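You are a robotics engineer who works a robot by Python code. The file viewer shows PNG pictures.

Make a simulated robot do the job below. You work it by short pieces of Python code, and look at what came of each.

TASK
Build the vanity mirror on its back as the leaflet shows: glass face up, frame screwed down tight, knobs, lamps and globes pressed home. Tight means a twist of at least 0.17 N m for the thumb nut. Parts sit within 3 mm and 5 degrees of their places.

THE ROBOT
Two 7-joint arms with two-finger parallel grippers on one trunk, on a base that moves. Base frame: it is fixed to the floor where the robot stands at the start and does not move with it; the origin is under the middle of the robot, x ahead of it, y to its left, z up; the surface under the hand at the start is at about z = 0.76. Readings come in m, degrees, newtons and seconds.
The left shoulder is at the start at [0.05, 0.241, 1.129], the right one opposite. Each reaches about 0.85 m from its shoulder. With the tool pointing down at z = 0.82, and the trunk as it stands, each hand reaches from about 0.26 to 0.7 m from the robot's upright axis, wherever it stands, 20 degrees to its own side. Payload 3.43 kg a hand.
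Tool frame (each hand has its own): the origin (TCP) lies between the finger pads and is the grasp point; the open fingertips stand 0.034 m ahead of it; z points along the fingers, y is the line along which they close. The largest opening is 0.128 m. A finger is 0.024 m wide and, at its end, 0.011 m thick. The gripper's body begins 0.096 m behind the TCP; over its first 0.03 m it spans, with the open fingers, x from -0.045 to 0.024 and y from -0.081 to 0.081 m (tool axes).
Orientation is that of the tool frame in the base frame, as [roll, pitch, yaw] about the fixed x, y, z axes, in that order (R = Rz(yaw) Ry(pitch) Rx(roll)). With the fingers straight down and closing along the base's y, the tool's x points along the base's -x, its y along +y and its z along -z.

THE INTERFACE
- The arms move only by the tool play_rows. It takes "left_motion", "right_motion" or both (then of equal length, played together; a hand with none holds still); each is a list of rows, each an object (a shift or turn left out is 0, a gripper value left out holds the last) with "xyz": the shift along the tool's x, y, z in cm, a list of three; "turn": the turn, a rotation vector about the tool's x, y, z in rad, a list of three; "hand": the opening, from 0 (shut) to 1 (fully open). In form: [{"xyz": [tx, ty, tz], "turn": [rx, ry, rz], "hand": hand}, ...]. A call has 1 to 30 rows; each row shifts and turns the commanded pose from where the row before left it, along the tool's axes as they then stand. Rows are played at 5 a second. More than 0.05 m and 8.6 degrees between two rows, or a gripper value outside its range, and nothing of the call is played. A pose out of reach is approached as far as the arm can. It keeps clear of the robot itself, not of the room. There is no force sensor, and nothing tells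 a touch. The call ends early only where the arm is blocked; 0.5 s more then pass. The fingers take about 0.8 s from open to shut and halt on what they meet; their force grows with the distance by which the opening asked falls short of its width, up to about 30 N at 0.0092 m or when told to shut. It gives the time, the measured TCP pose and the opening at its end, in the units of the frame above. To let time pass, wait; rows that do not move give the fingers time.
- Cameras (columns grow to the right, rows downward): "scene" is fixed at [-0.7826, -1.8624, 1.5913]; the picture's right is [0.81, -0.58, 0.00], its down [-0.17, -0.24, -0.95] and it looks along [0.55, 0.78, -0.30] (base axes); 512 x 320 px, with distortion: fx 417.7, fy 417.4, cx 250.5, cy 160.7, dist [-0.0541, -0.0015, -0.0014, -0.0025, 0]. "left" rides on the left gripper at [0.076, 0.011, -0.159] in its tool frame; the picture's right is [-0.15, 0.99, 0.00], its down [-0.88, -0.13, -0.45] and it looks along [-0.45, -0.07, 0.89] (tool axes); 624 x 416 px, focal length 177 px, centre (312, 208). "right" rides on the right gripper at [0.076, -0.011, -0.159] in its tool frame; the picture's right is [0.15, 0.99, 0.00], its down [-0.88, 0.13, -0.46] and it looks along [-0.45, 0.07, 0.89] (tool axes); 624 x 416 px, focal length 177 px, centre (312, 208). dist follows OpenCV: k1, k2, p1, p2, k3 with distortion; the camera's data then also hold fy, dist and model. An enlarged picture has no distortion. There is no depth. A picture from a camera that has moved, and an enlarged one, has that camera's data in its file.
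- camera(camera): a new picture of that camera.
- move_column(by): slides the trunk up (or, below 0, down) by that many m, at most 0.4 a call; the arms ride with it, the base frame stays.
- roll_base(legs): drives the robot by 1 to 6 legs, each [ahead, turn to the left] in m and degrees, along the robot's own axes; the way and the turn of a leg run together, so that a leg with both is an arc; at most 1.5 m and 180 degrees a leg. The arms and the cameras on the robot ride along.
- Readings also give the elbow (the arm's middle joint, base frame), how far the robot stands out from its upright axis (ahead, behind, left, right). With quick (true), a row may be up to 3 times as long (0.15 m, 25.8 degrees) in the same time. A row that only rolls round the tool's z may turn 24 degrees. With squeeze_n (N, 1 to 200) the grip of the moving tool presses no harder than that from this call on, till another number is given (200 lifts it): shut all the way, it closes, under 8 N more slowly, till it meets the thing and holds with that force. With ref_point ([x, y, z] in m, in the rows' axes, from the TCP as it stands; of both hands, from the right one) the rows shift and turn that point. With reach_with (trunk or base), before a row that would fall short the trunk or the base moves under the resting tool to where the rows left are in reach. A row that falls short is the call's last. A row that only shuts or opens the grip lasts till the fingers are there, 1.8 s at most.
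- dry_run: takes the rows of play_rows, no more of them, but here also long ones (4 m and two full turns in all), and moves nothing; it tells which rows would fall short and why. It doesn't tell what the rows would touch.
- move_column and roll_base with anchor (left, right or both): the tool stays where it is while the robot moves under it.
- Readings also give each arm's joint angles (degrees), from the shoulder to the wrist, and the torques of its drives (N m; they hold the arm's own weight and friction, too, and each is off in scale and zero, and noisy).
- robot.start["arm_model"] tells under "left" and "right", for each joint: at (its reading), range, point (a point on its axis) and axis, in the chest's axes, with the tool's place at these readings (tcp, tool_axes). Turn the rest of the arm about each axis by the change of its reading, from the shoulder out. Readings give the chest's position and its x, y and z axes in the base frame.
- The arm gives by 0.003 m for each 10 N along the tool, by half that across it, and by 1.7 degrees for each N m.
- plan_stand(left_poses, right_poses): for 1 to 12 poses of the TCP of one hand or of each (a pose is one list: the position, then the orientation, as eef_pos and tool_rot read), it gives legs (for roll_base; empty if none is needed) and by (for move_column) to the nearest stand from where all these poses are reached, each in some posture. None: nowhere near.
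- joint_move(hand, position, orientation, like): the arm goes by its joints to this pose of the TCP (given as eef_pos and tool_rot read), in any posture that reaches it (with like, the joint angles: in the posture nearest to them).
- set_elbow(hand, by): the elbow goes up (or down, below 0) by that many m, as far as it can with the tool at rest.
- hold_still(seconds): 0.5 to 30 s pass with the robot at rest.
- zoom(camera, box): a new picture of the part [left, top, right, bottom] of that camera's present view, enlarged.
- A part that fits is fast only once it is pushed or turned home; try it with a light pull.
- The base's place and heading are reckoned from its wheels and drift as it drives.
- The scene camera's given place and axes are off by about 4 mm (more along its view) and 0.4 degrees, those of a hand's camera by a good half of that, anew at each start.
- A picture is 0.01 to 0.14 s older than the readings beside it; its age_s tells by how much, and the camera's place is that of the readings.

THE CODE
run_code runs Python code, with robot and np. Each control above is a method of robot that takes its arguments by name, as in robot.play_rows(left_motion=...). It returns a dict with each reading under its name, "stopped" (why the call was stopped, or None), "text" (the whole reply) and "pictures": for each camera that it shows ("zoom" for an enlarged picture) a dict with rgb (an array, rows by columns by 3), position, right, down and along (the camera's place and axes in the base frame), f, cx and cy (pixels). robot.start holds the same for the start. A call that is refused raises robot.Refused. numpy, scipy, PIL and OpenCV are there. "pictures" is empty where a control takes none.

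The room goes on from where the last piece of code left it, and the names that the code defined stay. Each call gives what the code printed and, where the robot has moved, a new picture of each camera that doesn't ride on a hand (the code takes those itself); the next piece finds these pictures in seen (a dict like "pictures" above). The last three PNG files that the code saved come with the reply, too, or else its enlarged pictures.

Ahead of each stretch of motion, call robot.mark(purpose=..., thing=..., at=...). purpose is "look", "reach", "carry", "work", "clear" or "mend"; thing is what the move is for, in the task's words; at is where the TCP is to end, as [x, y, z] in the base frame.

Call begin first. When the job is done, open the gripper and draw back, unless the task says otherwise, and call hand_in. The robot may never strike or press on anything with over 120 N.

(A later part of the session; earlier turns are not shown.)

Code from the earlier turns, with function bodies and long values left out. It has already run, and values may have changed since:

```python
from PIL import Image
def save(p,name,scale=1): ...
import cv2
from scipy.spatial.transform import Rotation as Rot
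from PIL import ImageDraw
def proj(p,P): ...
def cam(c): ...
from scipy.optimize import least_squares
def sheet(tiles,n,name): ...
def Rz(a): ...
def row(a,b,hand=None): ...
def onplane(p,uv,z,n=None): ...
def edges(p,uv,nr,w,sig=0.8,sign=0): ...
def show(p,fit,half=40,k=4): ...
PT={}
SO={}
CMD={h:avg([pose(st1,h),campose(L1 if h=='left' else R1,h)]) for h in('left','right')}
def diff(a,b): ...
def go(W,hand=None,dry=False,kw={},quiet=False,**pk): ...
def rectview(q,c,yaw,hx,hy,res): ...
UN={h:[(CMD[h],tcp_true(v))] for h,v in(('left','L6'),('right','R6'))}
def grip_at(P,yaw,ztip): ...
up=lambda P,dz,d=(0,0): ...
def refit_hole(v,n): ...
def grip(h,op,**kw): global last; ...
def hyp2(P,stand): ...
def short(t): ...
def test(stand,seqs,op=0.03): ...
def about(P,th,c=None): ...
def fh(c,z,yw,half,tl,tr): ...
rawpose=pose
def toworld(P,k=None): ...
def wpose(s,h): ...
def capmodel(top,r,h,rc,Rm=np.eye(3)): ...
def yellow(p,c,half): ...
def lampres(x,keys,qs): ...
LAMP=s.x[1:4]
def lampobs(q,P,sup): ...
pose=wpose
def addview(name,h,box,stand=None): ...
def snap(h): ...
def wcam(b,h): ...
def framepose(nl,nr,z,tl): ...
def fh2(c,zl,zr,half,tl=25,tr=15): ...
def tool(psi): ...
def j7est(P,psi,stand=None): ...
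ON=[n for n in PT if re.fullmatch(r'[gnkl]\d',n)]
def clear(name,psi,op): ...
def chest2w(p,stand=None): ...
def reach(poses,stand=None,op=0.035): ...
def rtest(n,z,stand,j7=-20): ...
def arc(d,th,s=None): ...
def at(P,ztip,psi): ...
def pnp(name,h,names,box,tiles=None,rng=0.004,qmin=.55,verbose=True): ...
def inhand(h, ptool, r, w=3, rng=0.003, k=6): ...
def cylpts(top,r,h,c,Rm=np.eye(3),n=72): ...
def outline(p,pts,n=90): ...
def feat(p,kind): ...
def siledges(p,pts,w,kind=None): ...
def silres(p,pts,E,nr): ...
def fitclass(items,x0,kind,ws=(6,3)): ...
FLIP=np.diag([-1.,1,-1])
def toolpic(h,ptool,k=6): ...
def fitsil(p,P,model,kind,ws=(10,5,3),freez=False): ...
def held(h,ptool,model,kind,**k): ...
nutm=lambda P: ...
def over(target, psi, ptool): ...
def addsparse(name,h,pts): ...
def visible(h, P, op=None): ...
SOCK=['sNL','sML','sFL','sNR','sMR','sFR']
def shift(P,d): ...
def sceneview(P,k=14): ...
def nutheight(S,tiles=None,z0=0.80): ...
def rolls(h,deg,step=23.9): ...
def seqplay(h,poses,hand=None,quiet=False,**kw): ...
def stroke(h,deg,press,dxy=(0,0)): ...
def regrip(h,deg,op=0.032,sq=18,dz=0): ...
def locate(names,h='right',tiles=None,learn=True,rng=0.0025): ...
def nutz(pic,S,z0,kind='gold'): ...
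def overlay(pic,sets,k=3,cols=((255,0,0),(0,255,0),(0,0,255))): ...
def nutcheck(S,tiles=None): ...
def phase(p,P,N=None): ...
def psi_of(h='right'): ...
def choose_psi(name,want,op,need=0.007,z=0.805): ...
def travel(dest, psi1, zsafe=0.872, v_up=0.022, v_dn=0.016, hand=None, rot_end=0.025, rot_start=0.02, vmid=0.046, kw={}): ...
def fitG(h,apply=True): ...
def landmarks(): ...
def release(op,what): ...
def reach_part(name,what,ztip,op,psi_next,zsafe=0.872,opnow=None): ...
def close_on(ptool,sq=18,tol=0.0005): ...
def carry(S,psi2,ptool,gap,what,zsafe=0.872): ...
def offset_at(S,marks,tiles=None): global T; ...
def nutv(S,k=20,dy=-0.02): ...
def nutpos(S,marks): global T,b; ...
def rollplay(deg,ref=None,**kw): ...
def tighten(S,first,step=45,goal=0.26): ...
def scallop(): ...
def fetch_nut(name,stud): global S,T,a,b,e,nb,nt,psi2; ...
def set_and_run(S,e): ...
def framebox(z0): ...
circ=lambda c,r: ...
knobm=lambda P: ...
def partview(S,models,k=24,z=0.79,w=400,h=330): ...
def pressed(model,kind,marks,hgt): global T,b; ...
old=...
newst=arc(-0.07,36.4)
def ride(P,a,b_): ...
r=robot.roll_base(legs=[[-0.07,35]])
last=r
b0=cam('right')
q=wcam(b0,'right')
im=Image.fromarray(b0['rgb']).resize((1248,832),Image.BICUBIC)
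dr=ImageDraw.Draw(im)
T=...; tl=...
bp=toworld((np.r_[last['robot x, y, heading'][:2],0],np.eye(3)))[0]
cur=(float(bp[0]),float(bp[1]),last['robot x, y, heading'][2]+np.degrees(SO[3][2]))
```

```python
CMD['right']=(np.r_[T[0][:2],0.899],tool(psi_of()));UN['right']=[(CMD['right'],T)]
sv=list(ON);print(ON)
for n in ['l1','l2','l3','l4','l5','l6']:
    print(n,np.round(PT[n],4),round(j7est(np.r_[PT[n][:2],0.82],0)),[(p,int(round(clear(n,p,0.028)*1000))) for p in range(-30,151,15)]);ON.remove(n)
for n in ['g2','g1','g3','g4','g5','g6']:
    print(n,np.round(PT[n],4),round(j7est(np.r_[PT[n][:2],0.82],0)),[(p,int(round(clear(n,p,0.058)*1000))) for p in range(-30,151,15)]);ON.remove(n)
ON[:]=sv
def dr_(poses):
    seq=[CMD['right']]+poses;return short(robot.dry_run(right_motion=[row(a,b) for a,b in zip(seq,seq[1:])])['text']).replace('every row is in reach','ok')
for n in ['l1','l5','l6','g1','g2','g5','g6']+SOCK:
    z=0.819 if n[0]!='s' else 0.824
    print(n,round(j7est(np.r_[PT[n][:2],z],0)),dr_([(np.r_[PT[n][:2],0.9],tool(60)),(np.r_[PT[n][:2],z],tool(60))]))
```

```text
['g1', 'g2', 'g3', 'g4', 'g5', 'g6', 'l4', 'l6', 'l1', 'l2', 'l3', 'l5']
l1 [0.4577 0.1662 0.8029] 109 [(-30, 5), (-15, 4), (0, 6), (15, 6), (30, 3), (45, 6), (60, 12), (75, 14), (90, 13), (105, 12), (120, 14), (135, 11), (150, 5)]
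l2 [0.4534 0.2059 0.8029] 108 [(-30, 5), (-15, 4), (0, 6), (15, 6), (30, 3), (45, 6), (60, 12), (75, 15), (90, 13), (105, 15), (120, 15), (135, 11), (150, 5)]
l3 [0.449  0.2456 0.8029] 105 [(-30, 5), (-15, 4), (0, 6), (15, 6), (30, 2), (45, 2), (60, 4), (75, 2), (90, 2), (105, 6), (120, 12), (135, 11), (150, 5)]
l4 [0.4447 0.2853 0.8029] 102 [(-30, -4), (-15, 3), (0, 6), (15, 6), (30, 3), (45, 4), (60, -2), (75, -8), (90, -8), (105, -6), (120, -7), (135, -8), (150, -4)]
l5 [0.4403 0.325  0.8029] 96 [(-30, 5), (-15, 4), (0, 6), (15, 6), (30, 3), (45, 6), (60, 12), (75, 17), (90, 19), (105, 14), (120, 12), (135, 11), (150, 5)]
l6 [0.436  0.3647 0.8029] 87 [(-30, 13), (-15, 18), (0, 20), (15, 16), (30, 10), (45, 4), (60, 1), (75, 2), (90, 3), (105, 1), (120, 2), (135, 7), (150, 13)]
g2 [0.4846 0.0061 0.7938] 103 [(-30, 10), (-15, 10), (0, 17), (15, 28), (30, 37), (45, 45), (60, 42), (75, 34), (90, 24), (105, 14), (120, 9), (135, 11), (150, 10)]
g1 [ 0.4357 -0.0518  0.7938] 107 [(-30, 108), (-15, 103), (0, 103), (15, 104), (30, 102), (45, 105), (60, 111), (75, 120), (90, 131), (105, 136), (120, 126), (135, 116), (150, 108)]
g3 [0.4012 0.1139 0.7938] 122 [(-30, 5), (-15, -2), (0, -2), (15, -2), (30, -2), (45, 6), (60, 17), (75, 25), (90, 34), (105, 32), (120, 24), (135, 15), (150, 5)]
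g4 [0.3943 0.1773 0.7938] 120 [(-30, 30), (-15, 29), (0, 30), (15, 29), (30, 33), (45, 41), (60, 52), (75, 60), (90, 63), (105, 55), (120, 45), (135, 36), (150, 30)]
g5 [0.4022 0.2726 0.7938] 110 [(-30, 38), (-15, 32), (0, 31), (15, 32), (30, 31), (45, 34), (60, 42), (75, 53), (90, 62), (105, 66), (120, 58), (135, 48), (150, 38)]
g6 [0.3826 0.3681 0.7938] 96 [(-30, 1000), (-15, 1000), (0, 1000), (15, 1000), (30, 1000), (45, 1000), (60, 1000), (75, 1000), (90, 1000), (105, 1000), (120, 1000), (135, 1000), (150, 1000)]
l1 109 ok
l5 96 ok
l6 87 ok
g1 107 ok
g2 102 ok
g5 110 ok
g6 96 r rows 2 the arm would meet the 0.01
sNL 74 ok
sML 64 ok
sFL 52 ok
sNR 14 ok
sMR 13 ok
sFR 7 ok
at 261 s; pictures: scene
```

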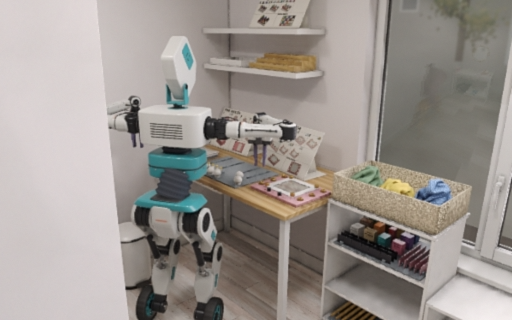

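```python
lampm=lambda P:capmodel(P,*LAMP)
def reach_to(name,what,ztip,op,psi,zsafe):
    dest=at(PT[name],ztip,psi);print('psi',round(psi_of()),psi,'clearance %.1f'%(clear(name,psi,op)*1000))
    robot.mark(purpose='reach',thing=what,at=[float(v) for v in dest[0]])
    return travel(dest,psi,zsafe,hand=op,rot_end=0.04)
name='l1';psi=65;dest=at(PT[name],0.785,psi)
robot.mark(purpose='reach',thing='lamp',at=[float(v) for v in dest[0]])
r=go({'right':[(np.r_[dest[0][:2],0.885],tool(psi-2)),(np.r_[dest[0][:2],0.855],tool(psi)),dest]},v=[0.046,0.026,0.016],w=8.4,blend=[0.03,0],ramp=1.5,hand={'right':0.028})
tl=[];T=locate(landmarks(),tiles=tl);nt=T[1].T@(PT[name]-T[0]);print(nt);a=held('right',nt,lampm,'yellow')
sheet(tl+[cv2.resize(show(a['pic'],a,110,2),(208,208))],8,'a.png');save(cam('right'),'b.png',2);save(a['pic'],'c.png',2)
```

```text
t=263.9 right 11 rows; at [0.4661 0.1528 0.8186] off [-1.3  0.4 -0.4] [-0.27 -0.1  -0.11] op 0.0275 q [76.8, 27.0, -87.7, 99.5, -102.2, 88.5, 46.4] tau [15.17, -0.1, 4.44, 2.58, -0.06, -0.08, 0.04]
{"right joints allow a turn about the tool's z of": [140.0, -220.0]}
R52 corr [-1.2 -1.1 -2.4  1.1 -0.6  0.9] {'g4': 0.1, 'g5': 0.7, 'l4': 0.3, 'l1': 0.9, 'l2': 0.3, 'l3': 0.3} true - cmd [ 0.5 -0.5  0.8] [-0.15 -0.1  -0.2 ]
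[ 0.0003 -0.0007  0.017 ]
in hand [ 0.43 -0.6  16.98] q 0.87
at 264 s; pictures: scene, a.png, b.png, c.png
```

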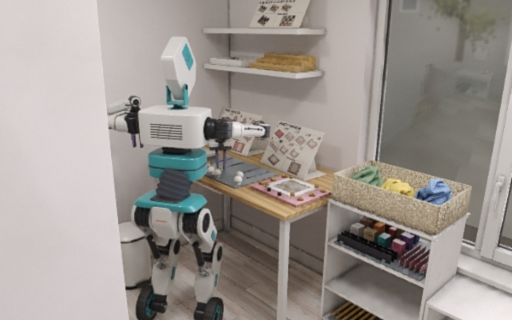

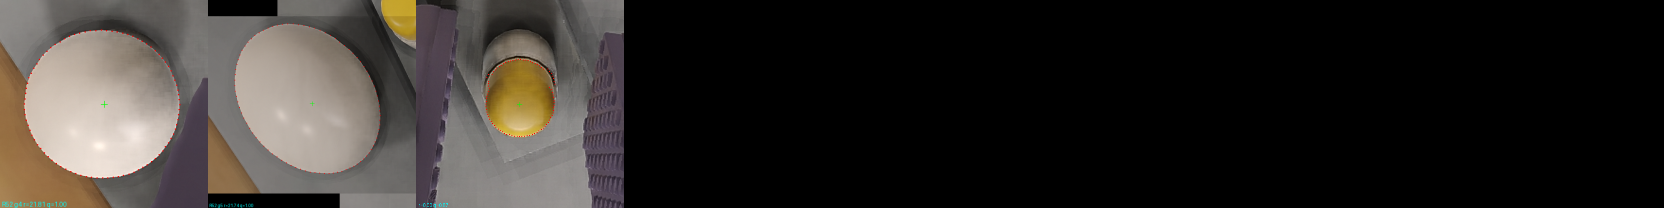

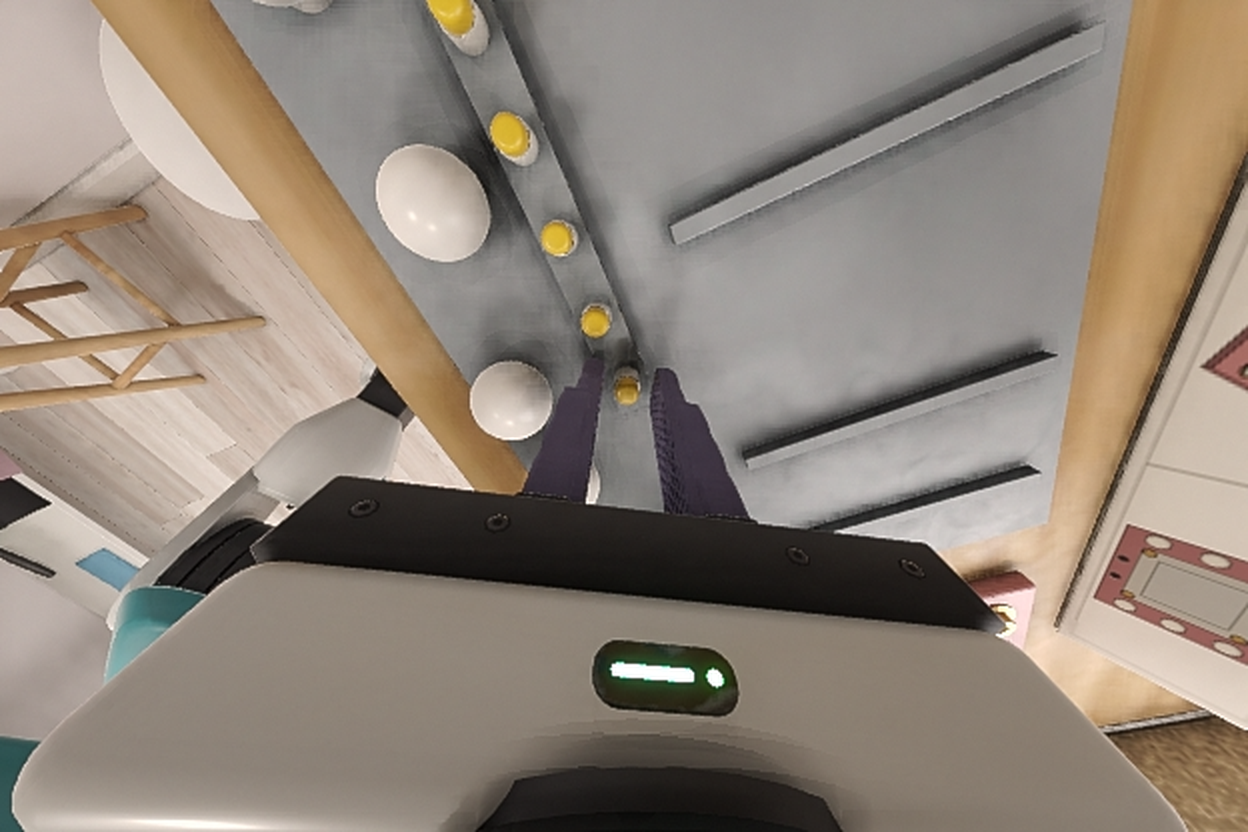

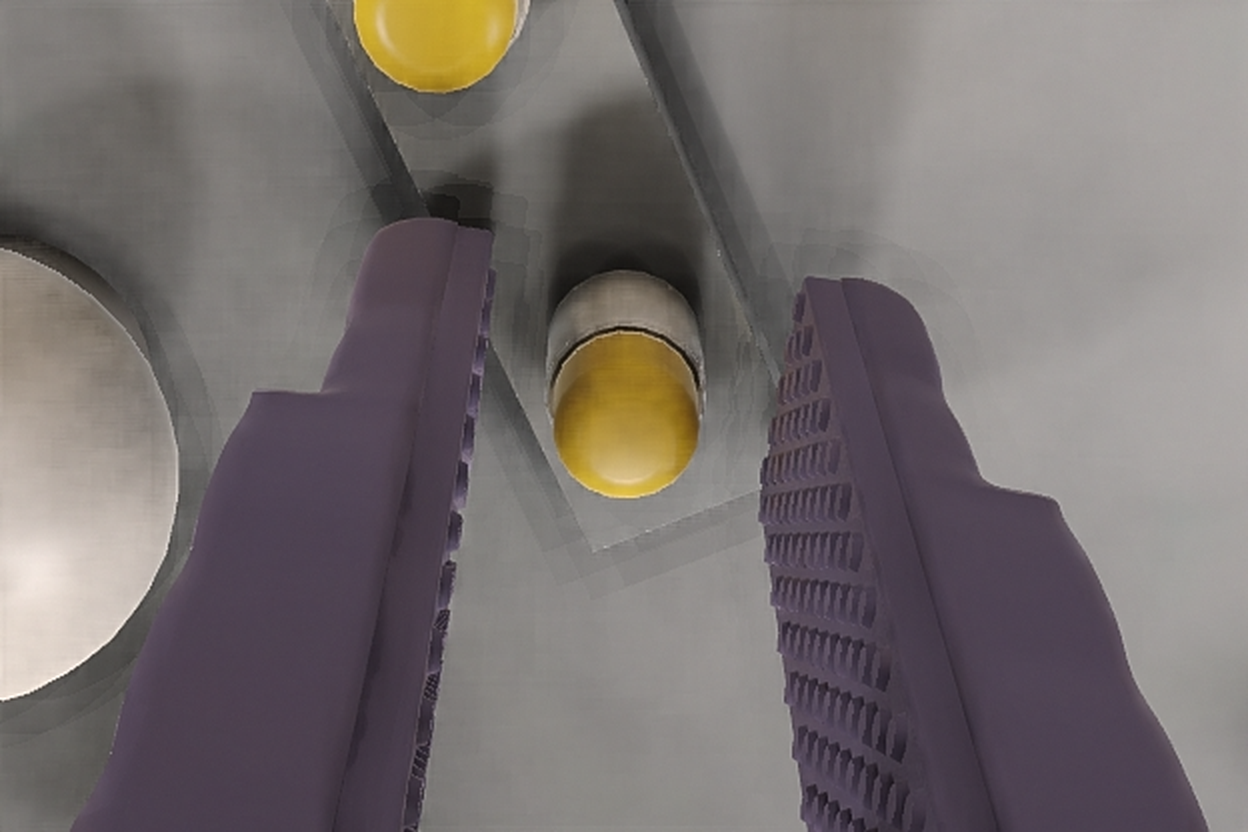

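```python
LL=0.035
close_on(a['tool'],200,tol=0.001);ON.remove(name)
a=held('right',[a['tool'][0],0,nt[2]],lampm,'yellow');nt=a['tool'];nb=nt+[0,0,LL]
S=PT['sFR'];psi2=80
r=carry(S,psi2,nb,0.005,'lamp',zsafe=0.886)
b=held('right',nt,lampm,'yellow');nt=b['tool'];nb=nt+[0,0,LL]
tl=[];e=offset_at(S,SOCK+['g1','g2'],tl);sheet(tl+[cv2.resize(show(x['pic'],x,110,2),(208,208)) for x in(a,b)],8,'a.png')
q=sceneview(S+[0,0,0.015],24);overlay(q,[lampm(S+e+[0,0,LL]),cylpts(S+e+[0,0,0.012],0.004,0.012,0.0005)],2).save('b.png');save(b['pic'],'c.png',2)
```

```text
t=264.7 right grip 0.0134 off [-1.3  0.4 -0.4] [ 0.13  0.27 -0.21] tau [14.87, 0.35, 4.44, 1.93, 0.04, 0.08, -0.15] 
in hand [-0.2   0.   16.98] q 0.82
t=269.2 right 20 rows; at [ 0.7067 -0.4522  0.8484] off [-1.2  0.2 -0.4] [ 0.18 -0.13 -0.31] op 0.0133 q [73.7, 98.9, -87.0, 69.7, -83.0, 78.4, -70.9] tau [3.69, 6.53, 4.14, -0.14, 0.04, 0.08, 0.08]
{"right joints allow a turn about the tool's z of": [240.0, -100.0]}
in hand [-0.13  0.04 16.98] q 0.85
R53 corr [-0.1 -0.7 -1.7  0.4 -0.2  0.2] {'sNR': 0.6, 'sMR': 0.6} true - cmd [-0.3 -0.1  0.3] [ 0.03 -0.1  -0.19]
part - target (mm) [-0.18  0.03  5.33] tilt [0.1  0.03]
at 269 s; pictures: scene, a.png, b.png, c.png
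```

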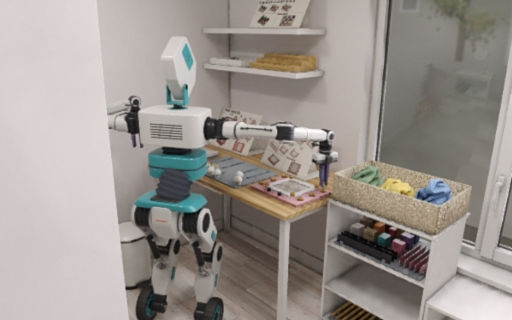

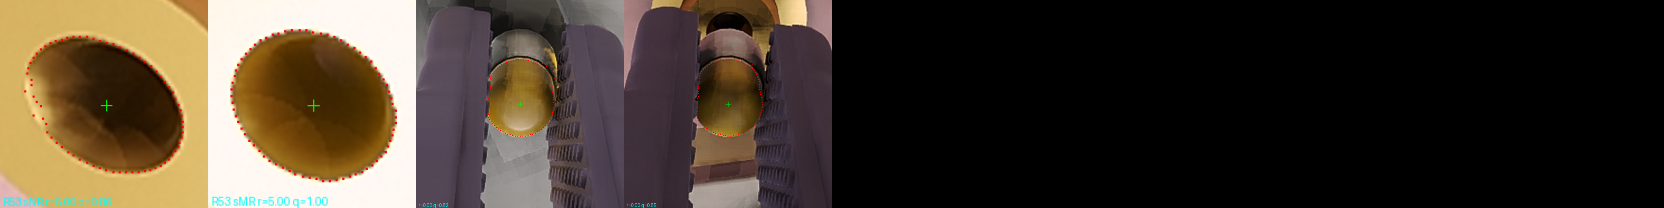

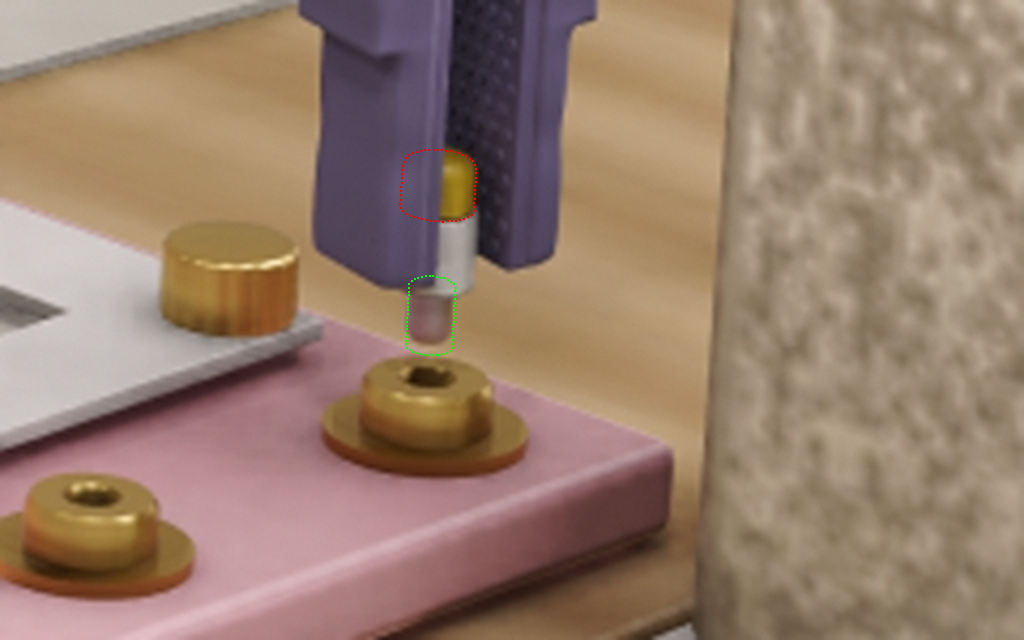

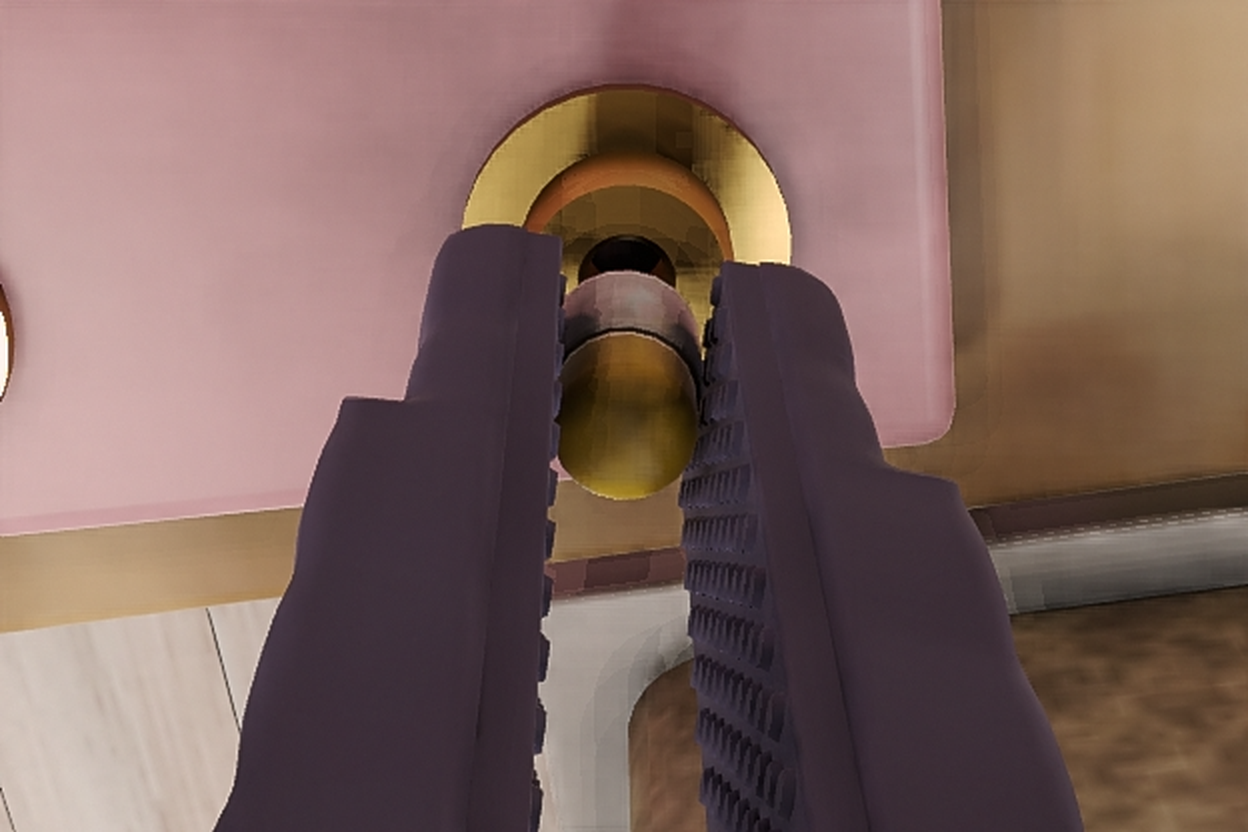

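```python
def arcfit(p,P,r,amax=65,ws=(8,4,3),sign=0,ft=None,amin=0):
    th=np.radians(np.r_[np.linspace(-amax,-amin,25),np.linspace(amin,amax,25)]);u=np.stack([np.cos(th),np.sin(th),0*th],1);P=np.array(P,float)
    pp=ft(p) if ft else p
    for w in ws:
        uv=proj(p,P+r*u);nr=proj(p,P+(r+0.001)*u)-uv;nr/=np.linalg.norm(nr,axis=1,keepdims=True)
        E,g=edges(pp,uv,nr,w,sign=sign);Q=onplane(p,E,P[2])[:,:2]
        s=least_squares(lambda x:(np.linalg.norm(Q-x,axis=1)-r)/0.0002,P[:2],loss='cauchy',x_scale=1e-3);P=np.r_[s.x,P[2]]
    return dict(P=P,uv=proj(p,P),E=E,r=r,q=float(np.mean(np.abs(s.fun)<1.2)),pic=p)
St=T[1].T@(S-T[0]);print(St*1000)
p=b['pic'];f1=arcfit(p,FLIP@St,0.005);print(FLIP@f1['P']*1000,f1['q'])
for rr in(0.018,0.0185,0.019):
    f2=arcfit(p,FLIP@(St+[0,0,0.0118]),rr,70,(8,4,3),-1,lambda p:feat(p,'yellow'));print(rr,FLIP@f2['P']*1000,f2['q'])
Image.fromarray(np.hstack([show(p,f1,60,6),show(p,f2,120,3)])).save('a.png')
```

```text
[-0.1325  0.2188 57.3113]
[-0.5392  1.9671 57.3113] 0.52
0.018 [ 0.6258 -0.5814 69.1113] 0.36
0.0185 [ 0.3927  0.0423 69.1113] 0.3
0.019 [ 0.3149 -1.0537 69.1113] 0.4
at 269 s; pictures: a.png
```

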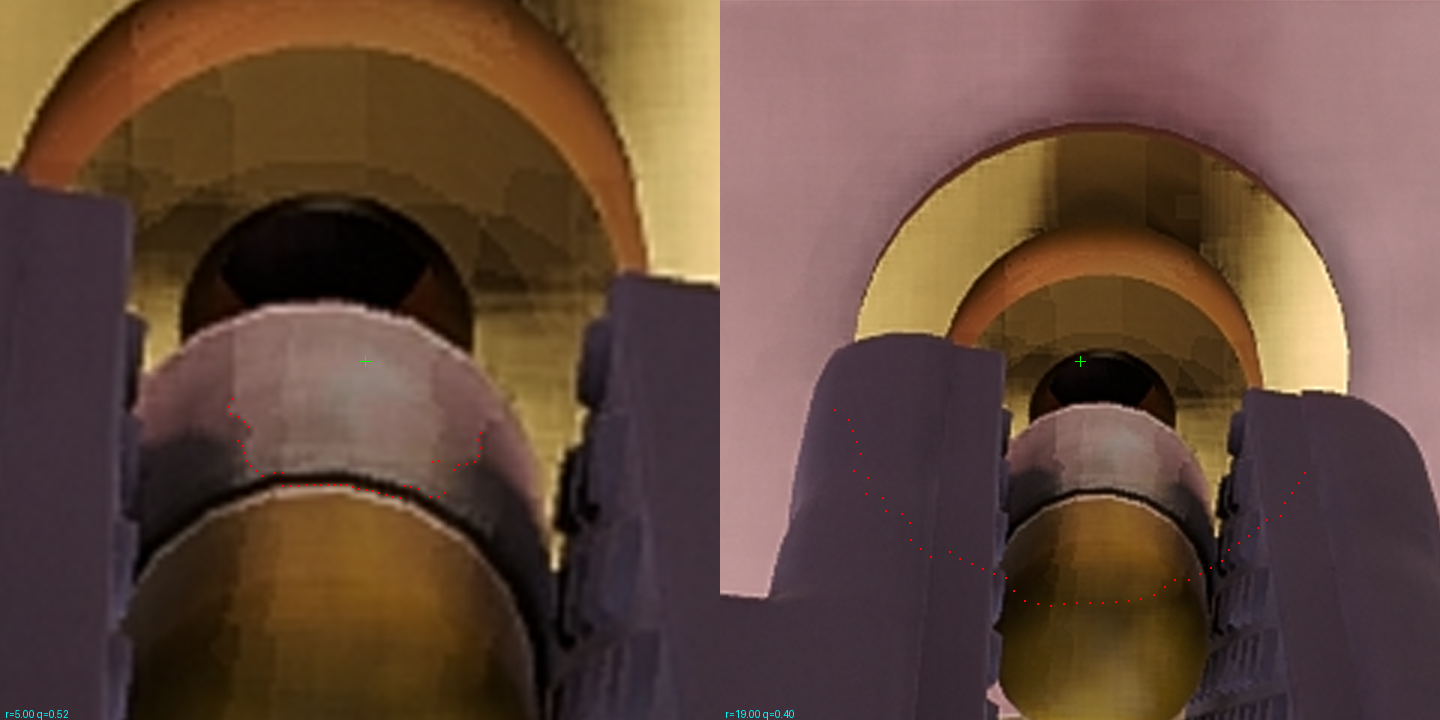

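```python
def arcfit(p,P,r,amax=65,ws=(8,4,3),sign=0,ft=None):
    th=np.radians(np.linspace(-amax,amax,50));u=np.stack([-np.cos(th),np.sin(th),0*th],1);P=np.array(P,float)
    pp=ft(p) if ft else p
    for w in ws:
        uv=proj(p,P+r*u);nr=proj(p,P+(r+0.001)*u)-uv;nr/=np.linalg.norm(nr,axis=1,keepdims=True)
        E,g=edges(pp,uv,nr,w,sign=sign);Q=onplane(p,E,P[2])[:,:2]
        s=least_squares(lambda x:(np.linalg.norm(Q-x,axis=1)-r)/0.0002,P[:2],loss='cauchy',x_scale=1e-3);P=np.r_[s.x,P[2]]
    return dict(P=P,uv=proj(p,P),E=E,r=r,q=float(np.mean(np.abs(s.fun)<1.2)),pic=p,tool=FLIP@P)
f1=arcfit(p,FLIP@St,0.005,70,sign=1);print(FLIP@f1['P']*1000,f1['q'])
for rr in(0.018,0.0182,0.0185,0.019):
    f2=arcfit(p,FLIP@(St+[0,0,0.0098]),rr,70,(8,4,3),-1,lambda p:feat(p,'yellow'));print(rr,FLIP@f2['P']*1000,f2['q'])
Image.fromarray(np.hstack([show(p,f1,60,6),show(p,f2,120,3)])).save('a.png')
```

```text
[ 0.4184  0.4195 57.3113] 0.88
0.018 [ 0.5972  0.3759 67.1113] 1.0
0.0182 [ 0.351   0.3853 67.1113] 1.0
0.0185 [-0.0164  0.3563 67.1113] 0.96
0.019 [-0.5867  0.2684 67.1113] 0.56
at 269 s; pictures: a.png
```

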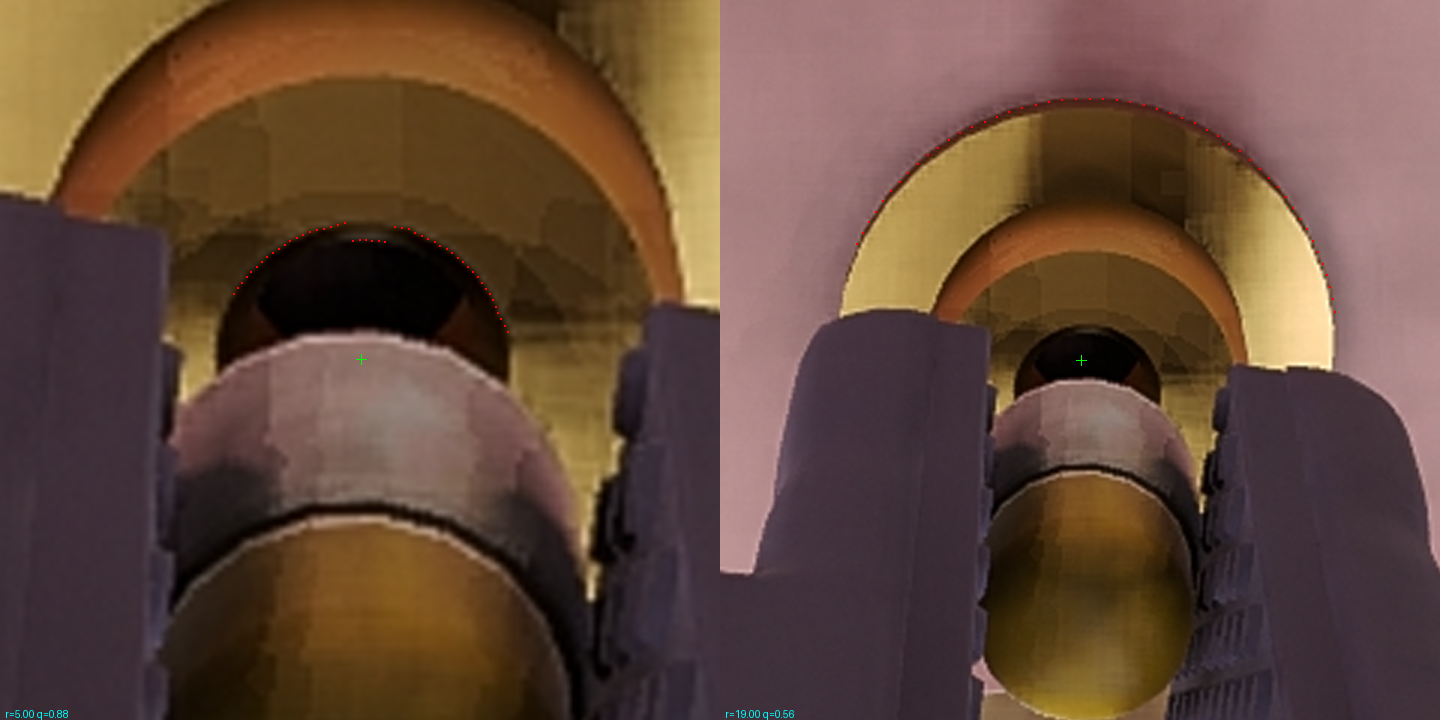

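```python
LB=0.0228   # cap top to the body's underside
def lamp_home(St_,nt_):
    p_,R_=CMD['right'];return (p_+R_@(St_-nt_-[0,0,LB]),R_)
St2=np.r_[0.00025,0.00035,St[2]];home=lamp_home(St2,nt)
lampfull=lambda S:[lampm(S+[0,0,LB]),cylpts(S+[0,0,LB-0.009],0.0073,LB-0.009,0.0003)]
robot.mark(purpose='work',thing='lamp',at=[float(v) for v in home[0]])
r=go({'right':[up(home,0.012),up(home,-0.005)]},v=[0.005,0.0038],blend=0.0003,ramp=1)
P=pressed(lampm,'yellow',SOCK,LB);im0=partview(S,lampfull(S),z=0.8)
sheet([im0,partview(S,[],z=0.8)],2,'a.png')
```

```text
t=270.7 right 7 rows; at [ 0.707  -0.4524  0.8309] off [-1.3 -0.3  4.6] [-0.05 -0.3  -0.31] op 0.0133 q [72.0, 98.0, -89.2, 68.8, -81.5, 74.8, -71.1] tau [1.6, 2.13, 2.33, 1.24, 1.06, 0.14, -0.11]
{"right joints allow a turn about the tool's z of": [240.0, -100.0]}
R54 corr [-0.5 -0.  -2.6  0.1 -0.4  1.8] {'sNR': 0.9, 'sMR': 1.0} true - cmd [-0.8 -0.6  3.6] [-0.06 -0.1  -0.26]
in hand [-0.71  0.18 18.34] q 0.78
part bottom z 788.7 mm, xy off [-0.28 -0.84] give 3.6 mm
at 271 s; pictures: scene, a.png
```

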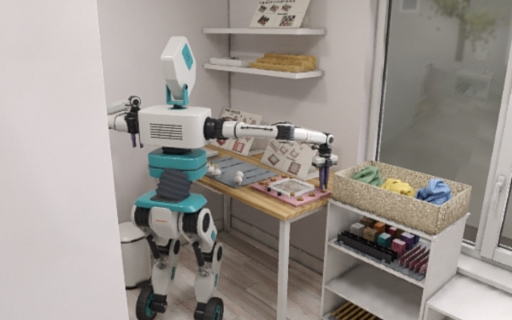

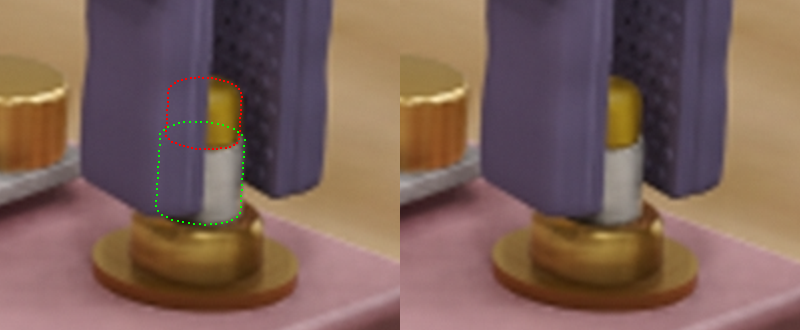

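```python
r=go({'right':[up(home,0.002)]},v=0.004,ramp=1)
im1=partview(S,lampfull(S),z=0.8);sheet([im0,im1],2,'a.png')
b=held('right',nt,lampm,'yellow');f2=arcfit(b['pic'],FLIP@(nt+[0,0,LB+0.0098]),0.0182,55,(8,4,3),-1,lambda p:feat(p,'yellow'));print(f2['tool']*1000,f2['q']);save(b['pic'],'b.png',1.5)
```

```text
t=271.5 right 3 rows; at [ 0.7071 -0.4523  0.8309] off [-1.2 -0.2 -2.4] [-0.1   0.02 -0.21] op 0.0133 q [72.0, 98.1, -88.8, 69.0, -81.7, 75.4, -71.0] tau [5.26, 7.32, 5.35, 0.76, 0.93, 0.48, -0.01]
{"right joints allow a turn about the tool's z of": [240.0, -100.0]}
in hand [-0.14  0.07 16.98] q 0.78
[ 0.2857 -0.2157 49.5826] 0.94
at 272 s; pictures: scene, a.png, b.png
```

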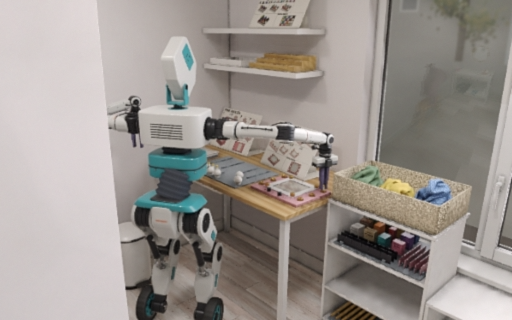

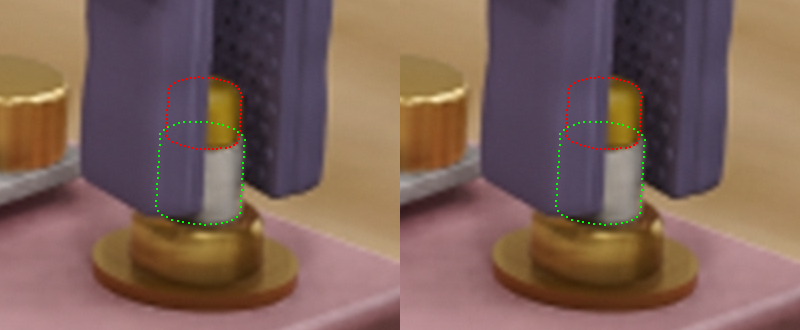

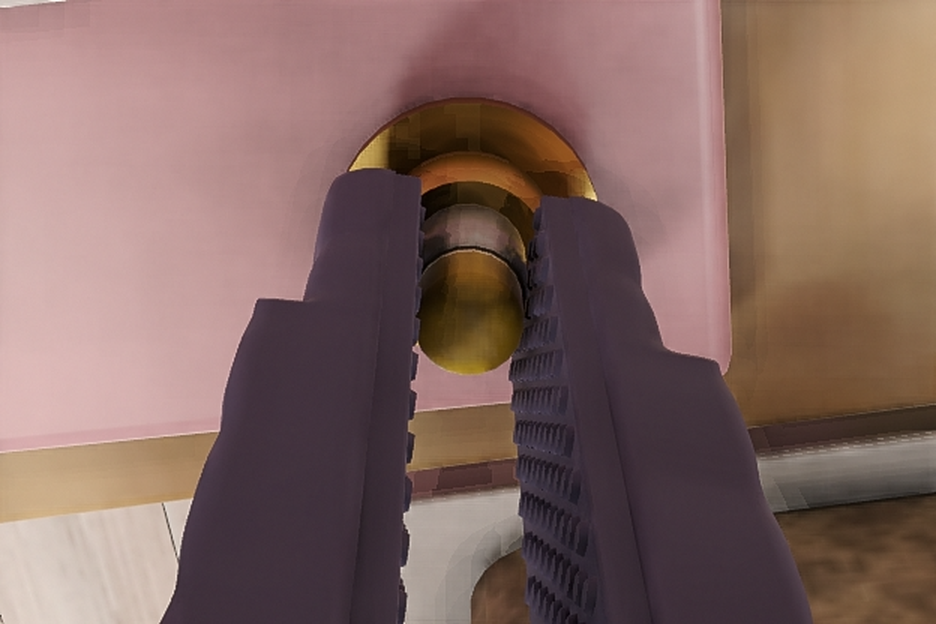

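```python
FREE=[s for s in SOCK if s!='sFR'];DONE={'sFR':'l1'}
yel=lambda p:feat(p,'yellow')
def fetch_lamp(name,sock,psi,psi2_):
    global S,T,nt,nb,a,b,St2,home
    if len(UN['right'])>2: fitG('right')
    release(0.028,'lamp')
    if not reach_to(name,'lamp',0.785,0.028,psi,0.878): return False
    T=locate(landmarks());nt=T[1].T@(PT[name]-T[0]);a=held('right',nt,lampm,'yellow')
    if np.abs(a['tool'][:2]).max()>0.003 or a['q']<0.5: print('check');return False
    close_on(a['tool'],200,tol=0.001);ON.remove(name)
    a=held('right',[0,0,nt[2]],lampm,'yellow');nt=a['tool'];nb=nt+[0,0,LL];S=PT[sock]
    if not carry(S,psi2_,nb,0.004,'lamp',zsafe=0.884): return False
    return aim_lamp(sock)
def aim_lamp(sock):
    global T,nt,b,St2,home
    b=held('right',nt,lampm,'yellow');nt=b['tool'];tl=[]
    marks=[n for n in FREE+['g1','g2'] if n!=sock and visible('right',PT[n])]
    try: T=locate(marks,tiles=tl,learn=len(marks)>1)
    except Exception as ex: print('no landmarks',ex);T=CMD['right']
    St=T[1].T@(S-T[0]);p=b['pic'];f1=arcfit(p,FLIP@St,0.005,70,(10,5,3),sign=1);f2=arcfit(p,FLIP@(St+[0,0,0.0098]),0.0182,70,(12,5,3),-1,yel)
    print('socket in tool: located',np.round(St*1000,2),'bore',np.round(f1['tool'][:2]*1000,2),f1['q'],'flange',np.round(f2['tool'][:2]*1000,2),f2['q'])
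    c=np.array([St[:2],f1['tool'][:2],f2['tool'][:2]]);St2=np.r_[np.median(c,0),St[2]];home=lamp_home(St2,nt);sp=np.abs(c-St2[:2]).max()
    print('correction',np.round((St2-nt)[:2]*1000,2),'spread %.2f'%(sp*1000))
    q=sceneview(S+[0,0,0.015],24);Pl=T[0]+T[1]@nt
    sheet([cv2.resize(show(p,f1,60,4),(400,400)),cv2.resize(show(p,f2,120,2),(400,400)),cv2.resize(show(p,b,60,4),(400,400)),partview(S,[lampm(Pl),cylpts(Pl-[0,0,LB],0.0037,0.0105,0.001)],z=0.81,h=400)],4,'a.png')
    return sp<0.001
def press_lamp(sock,name):
    z0=diff(CMD['right'],pose(last,'right'))[0][2]
    robot.mark(purpose='work',thing='lamp',at=[float(v) for v in home[0]])
    go({'right':[up(home,0.012),up(home,-0.005)]},v=[0.005,0.0038],blend=0.0003,ramp=1)
    z1=diff(CMD['right'],pose(last,'right'))[0][2];im0=partview(S,lampfull(S),z=0.8);print('give %.1f'%(z1-z0))
    if z1-z0>7.2: sheet([im0],1,'b.png');return False
    go({'right':[up(home,0.002)]},v=0.004,ramp=1)
    z2=diff(CMD['right'],pose(last,'right'))[0][2];print('rise under pull %.1f'%(7-(z1-z2)));sheet([im0,partview(S,lampfull(S),z=0.8)],2,'b.png')
    FREE.remove(sock);DONE[sock]=name;return True
ok=fetch_lamp('l2','sMR',65,75);print(ok)
if ok: print(press_lamp('sMR','l2'))
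```

```text
right G [ 0.02 -0.06 -0.08] [ 0.1 -0.1  0.5] rms [0.03 0.35 0.24]
t=272.4 right grip 0.0286 off [-2.2  0.3  0.7] [-0.12  0.07 -0.14] tau [4.27, 6.85, 3.94, -0.43, 0.15, 0.11, -0.06] 
psi 80 65 clearance 13.8
t=277.2 right 22 rows; at [0.4611 0.193  0.8189] off [-3.5  0.7 -0.1] [0.04 0.09 0.39] op 0.0286 q [77.1, 19.8, -87.7, 90.6, -102.1, 88.0, 44.2] tau [15.14, -0.38, 4.04, 2.28, 0.01, -0.08, -0.03]
{"right joints allow a turn about the tool's z of": [130.0, -210.0]}
R55 corr [-1.1 -0.9  4.3 -0.2  0.1 -0.3] {'g5': 0.2, 'g6': 0.3, 'l2': 0.3, 'l3': 0.5, 'l5': 0.7} true - cmd [-0.9  0.1 -0.4] [-0.07 -0.03  0.37]
in hand [ 0.29  0.82 15.73] q 0.91
t=277.7 right grip 0.0137 off [-3.5  0.7 -0.3] [ 0.04  0.09 -0.01] tau [15.38, -0.39, 4.48, 2.31, 0.12, -0.06, -0.13] 
in hand [-0.03  0.06 15.73] q 0.82
t=282.2 right 20 rows; at [ 0.6187 -0.4565  0.8443] off [-2.4 -0.6 -2.3] [-0.04  0.22  0.09] op 0.0137 q [76.5, 114.7, -93.0, 91.8, -84.7, 74.8, -60.0] tau [-0.19, 4.29, 4.18, -0.44, 0.15, 0.19, -0.04]
{"right joints allow a turn about the tool's z of": [230.0, -110.0]}
in hand [ 0.    0.08 15.73] q 0.82
R56 corr [-0.1 -0.1  0.1  0.1 -0.1 -0. ] {'sNR': 0.0} true - cmd [-1.   0.  -0.7] [-0.02  0.08  0.02]
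socket in tool: located [ 0.23  1.08 54.05] bore [-0.13  1.72] 0.8 flange [0.54 1.34] 1.0
correction [0.23 1.26] spread 0.37
True
t=283.7 right 7 rows; at [ 0.6202 -0.457   0.8287] off [-2.1 -1.   2.7] [-0.17  0.15 -0.01] op 0.0137 q [76.6, 113.9, -95.3, 91.1, -84.8, 72.5, -60.0] tau [-0.41, 1.64, 2.58, 0.97, 0.68, -1.13, -0.15]
{"right joints allow a turn about the tool's z of": [230.0, -110.0]}
give 5.0
t=284.7 right 3 rows; at [ 0.6188 -0.4565  0.8324] off [-3.6 -0.5 -0.6] [-0.24  0.27 -0.01] op 0.0137 q [76.4, 114.0, -94.5, 91.3, -84.7, 73.2, -60.0] tau [0.88, 3.15, 4.44, 0.49, 0.41, -0.3, 0.04]
{"right joints allow a turn about the tool's z of": [230.0, -110.0]}
rise under pull 3.7
True
at 285 s; pictures: scene, a.png, b.png
```

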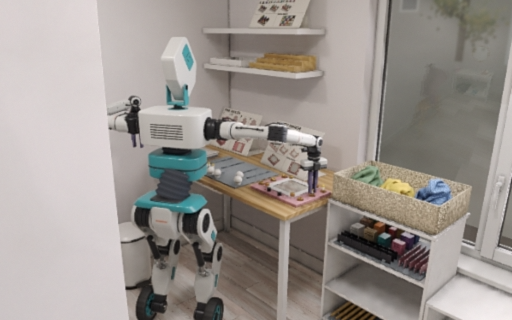

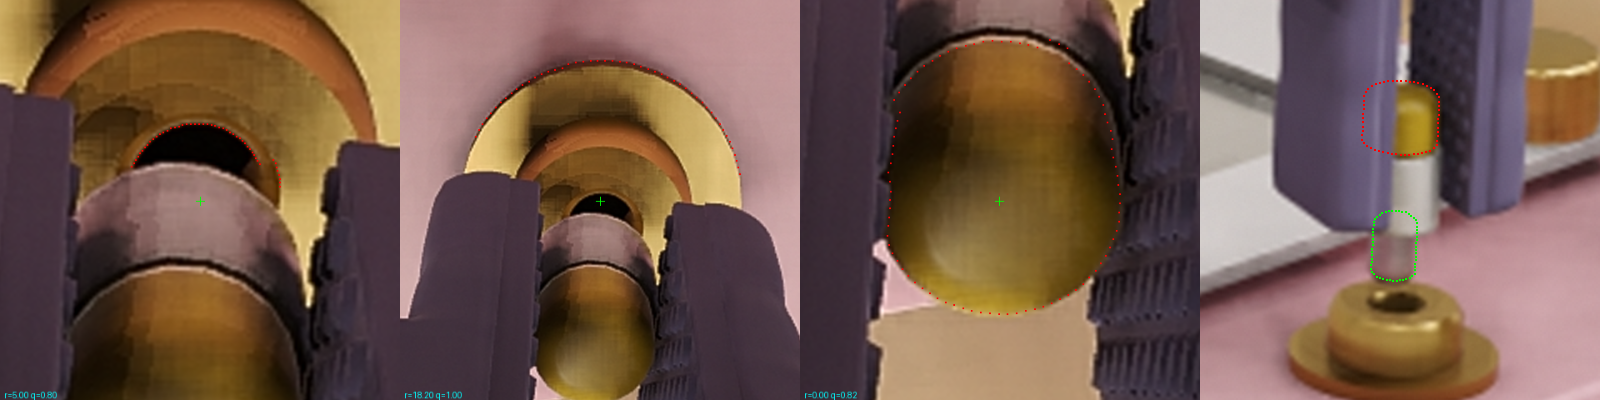

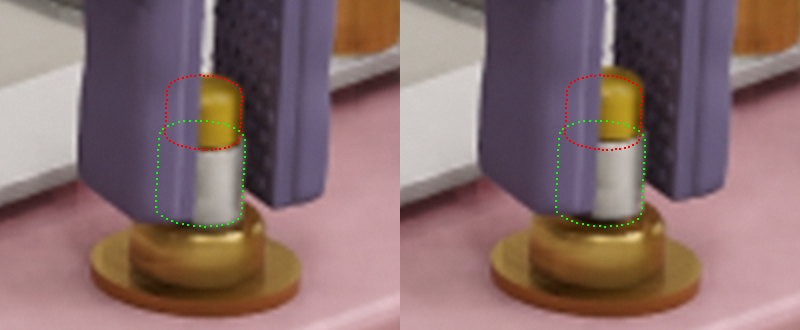

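```python
def capz(S):
    # height of the cap's top over its place at home, from the scene camera
    q=sceneview(np.r_[S[:2],0.8],24);P=S+[0,0,LB];o,nr=outline(q,lampm(P),120);m=nr[:,1]<-0.85;o,nr=o[m],nr[m];sc_=np.linalg.norm(proj(q,P+[0,0,0.001])-proj(q,P))
    E,g=edges(feat(q,'yellow'),o,np.tile([0,-1.],(len(o),1)),4*sc_,sign=-1);k=g>0.6*g.max();return float(np.median(o[k,1]-E[k,1])/sc_)
print('now %.2f'%capz(S))
robot.mark(purpose='mend',thing='lamp',at=[float(v) for v in home[0]])
go({'right':[up(home,0.014)]},v=0.006,ramp=1)
go({'right':[up(home,-0.008)]},v=0.0042,ramp=1);h1=capz(S);im0=partview(S,lampfull(S),z=0.8);print('pressed %.2f'%h1)
b=held('right',nt,lampm,'yellow')
go({'right':[up(home,0.0018)]},v=0.005,ramp=1);h2=capz(S);print('pulled %.2f'%h2);sheet([im0,partview(S,lampfull(S),z=0.8)],2,'b.png')
```

```text
now 1.92
t=285.8 right 4 rows; at [ 0.6205 -0.4549  0.8448] off [-1.9  1.2 -0.2] [-0.07  0.12 -0.01] op 0.0137 q [76.2, 114.6, -92.2, 91.8, -84.6, 75.2, -59.8] tau [0.18, 4.32, 4.26, -0.6, 0.07, 0.16, -0.11]
{"right joints allow a turn about the tool's z of": [230.0, -110.0]}
t=287.5 right 7 rows; at [ 0.6189 -0.4565  0.8296] off [-3.5 -0.5  6.6] [-0.19  0.05 -0.11] op 0.0137 q [75.5, 113.8, -94.9, 91.0, -84.3, 72.0, -60.1] tau [-1.22, -0.28, 1.31, 1.14, 0.74, -1.37, -0.05]
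{"right joints allow a turn about the tool's z of": [230.0, -110.0]}
pressed 0.36
in hand [-0.02  0.04 15.73] q 0.75
t=288.6 right 3 rows; at [ 0.6196 -0.4562  0.8329] off [-2.8 -0.2  0.1] [-0.24  0.27 -0.01] op 0.0137 q [75.2, 114.0, -93.9, 91.3, -84.3, 72.8, -60.0] tau [1.2, 3.54, 4.6, 0.4, 0.47, -0.36, -0.12]
{"right joints allow a turn about the tool's z of": [230.0, -110.0]}
pulled 3.60
at 289 s; pictures: scene, b.png
```

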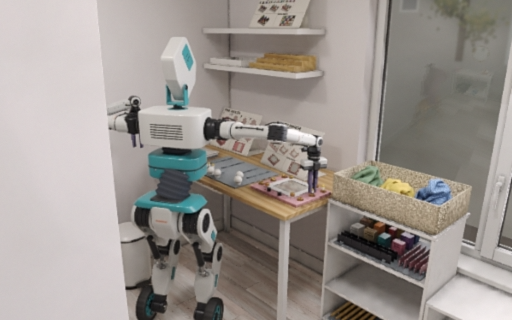

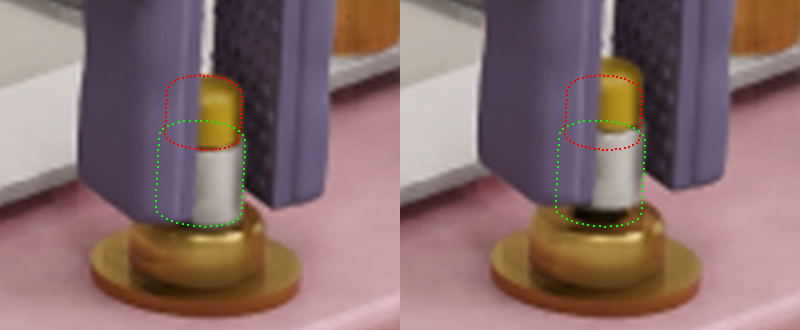

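```python
print('lamp 1 cap',capz(PT['sFR']),'lamp 2',capz(S))
q=sceneview((S+PT['sFR'])/2+[0,0,0.008],16);overlay(q,[],3).save('a.png')
am=robot.start['arm_model']['right'];print(am if not isinstance(am,dict) else {k:(v if k!='joints' else v) for k,v in am.items()})
b=held('right',nt,lampm,'yellow');save(b['pic'],'b.png',2)
```

```text
lamp 1 cap 0.4255056785169779 lamp 2 3.593540621677503
{'at': [103.66, 30.79, -74.6, 111.65, -70.13, 105.79, -94.63], 'range': [[-66.0, 170.0], [-23.0, 147.0], [-147.0, 147.0], [2.0, 144.0], [-164.0, 164.0], [-115.0, 115.0], [-172.0, 172.0]], 'point': [[0.05, -0.1767, 0.0], [0.05, -0.2411, 0.0], [0.1276, -0.2888, 0.0189], [0.3171, -0.3833, 0.0704], [0.3433, -0.2946, 0.1032], [0.3595, -0.0991, 0.159], [0.3595, -0.099, 0.104]], 'axis': [[0.0, -1.0, 0.0], [0.2362, 0.0, -0.9717], [0.8348, -0.5119, 0.2029], [-0.3599, -0.2282, 0.9047], [0.0794, 0.9586, 0.2734], [-0.9966, 0.0825, 0.0], [0.0001, 0.0014, -1.0]], 'slides': [False, False, False, False, False, False, False], 'tcp': [0.3595, -0.0988, -0.077], 'tool_axes': [[-1.0, 0.0019, -0.0001], [0.0019, 1.0, 0.0014], [0.0001, 0.0014, -1.0]]}
in hand [-0.07  0.04 15.73] q 0.84
at 289 s; pictures: a.png, b.png
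```

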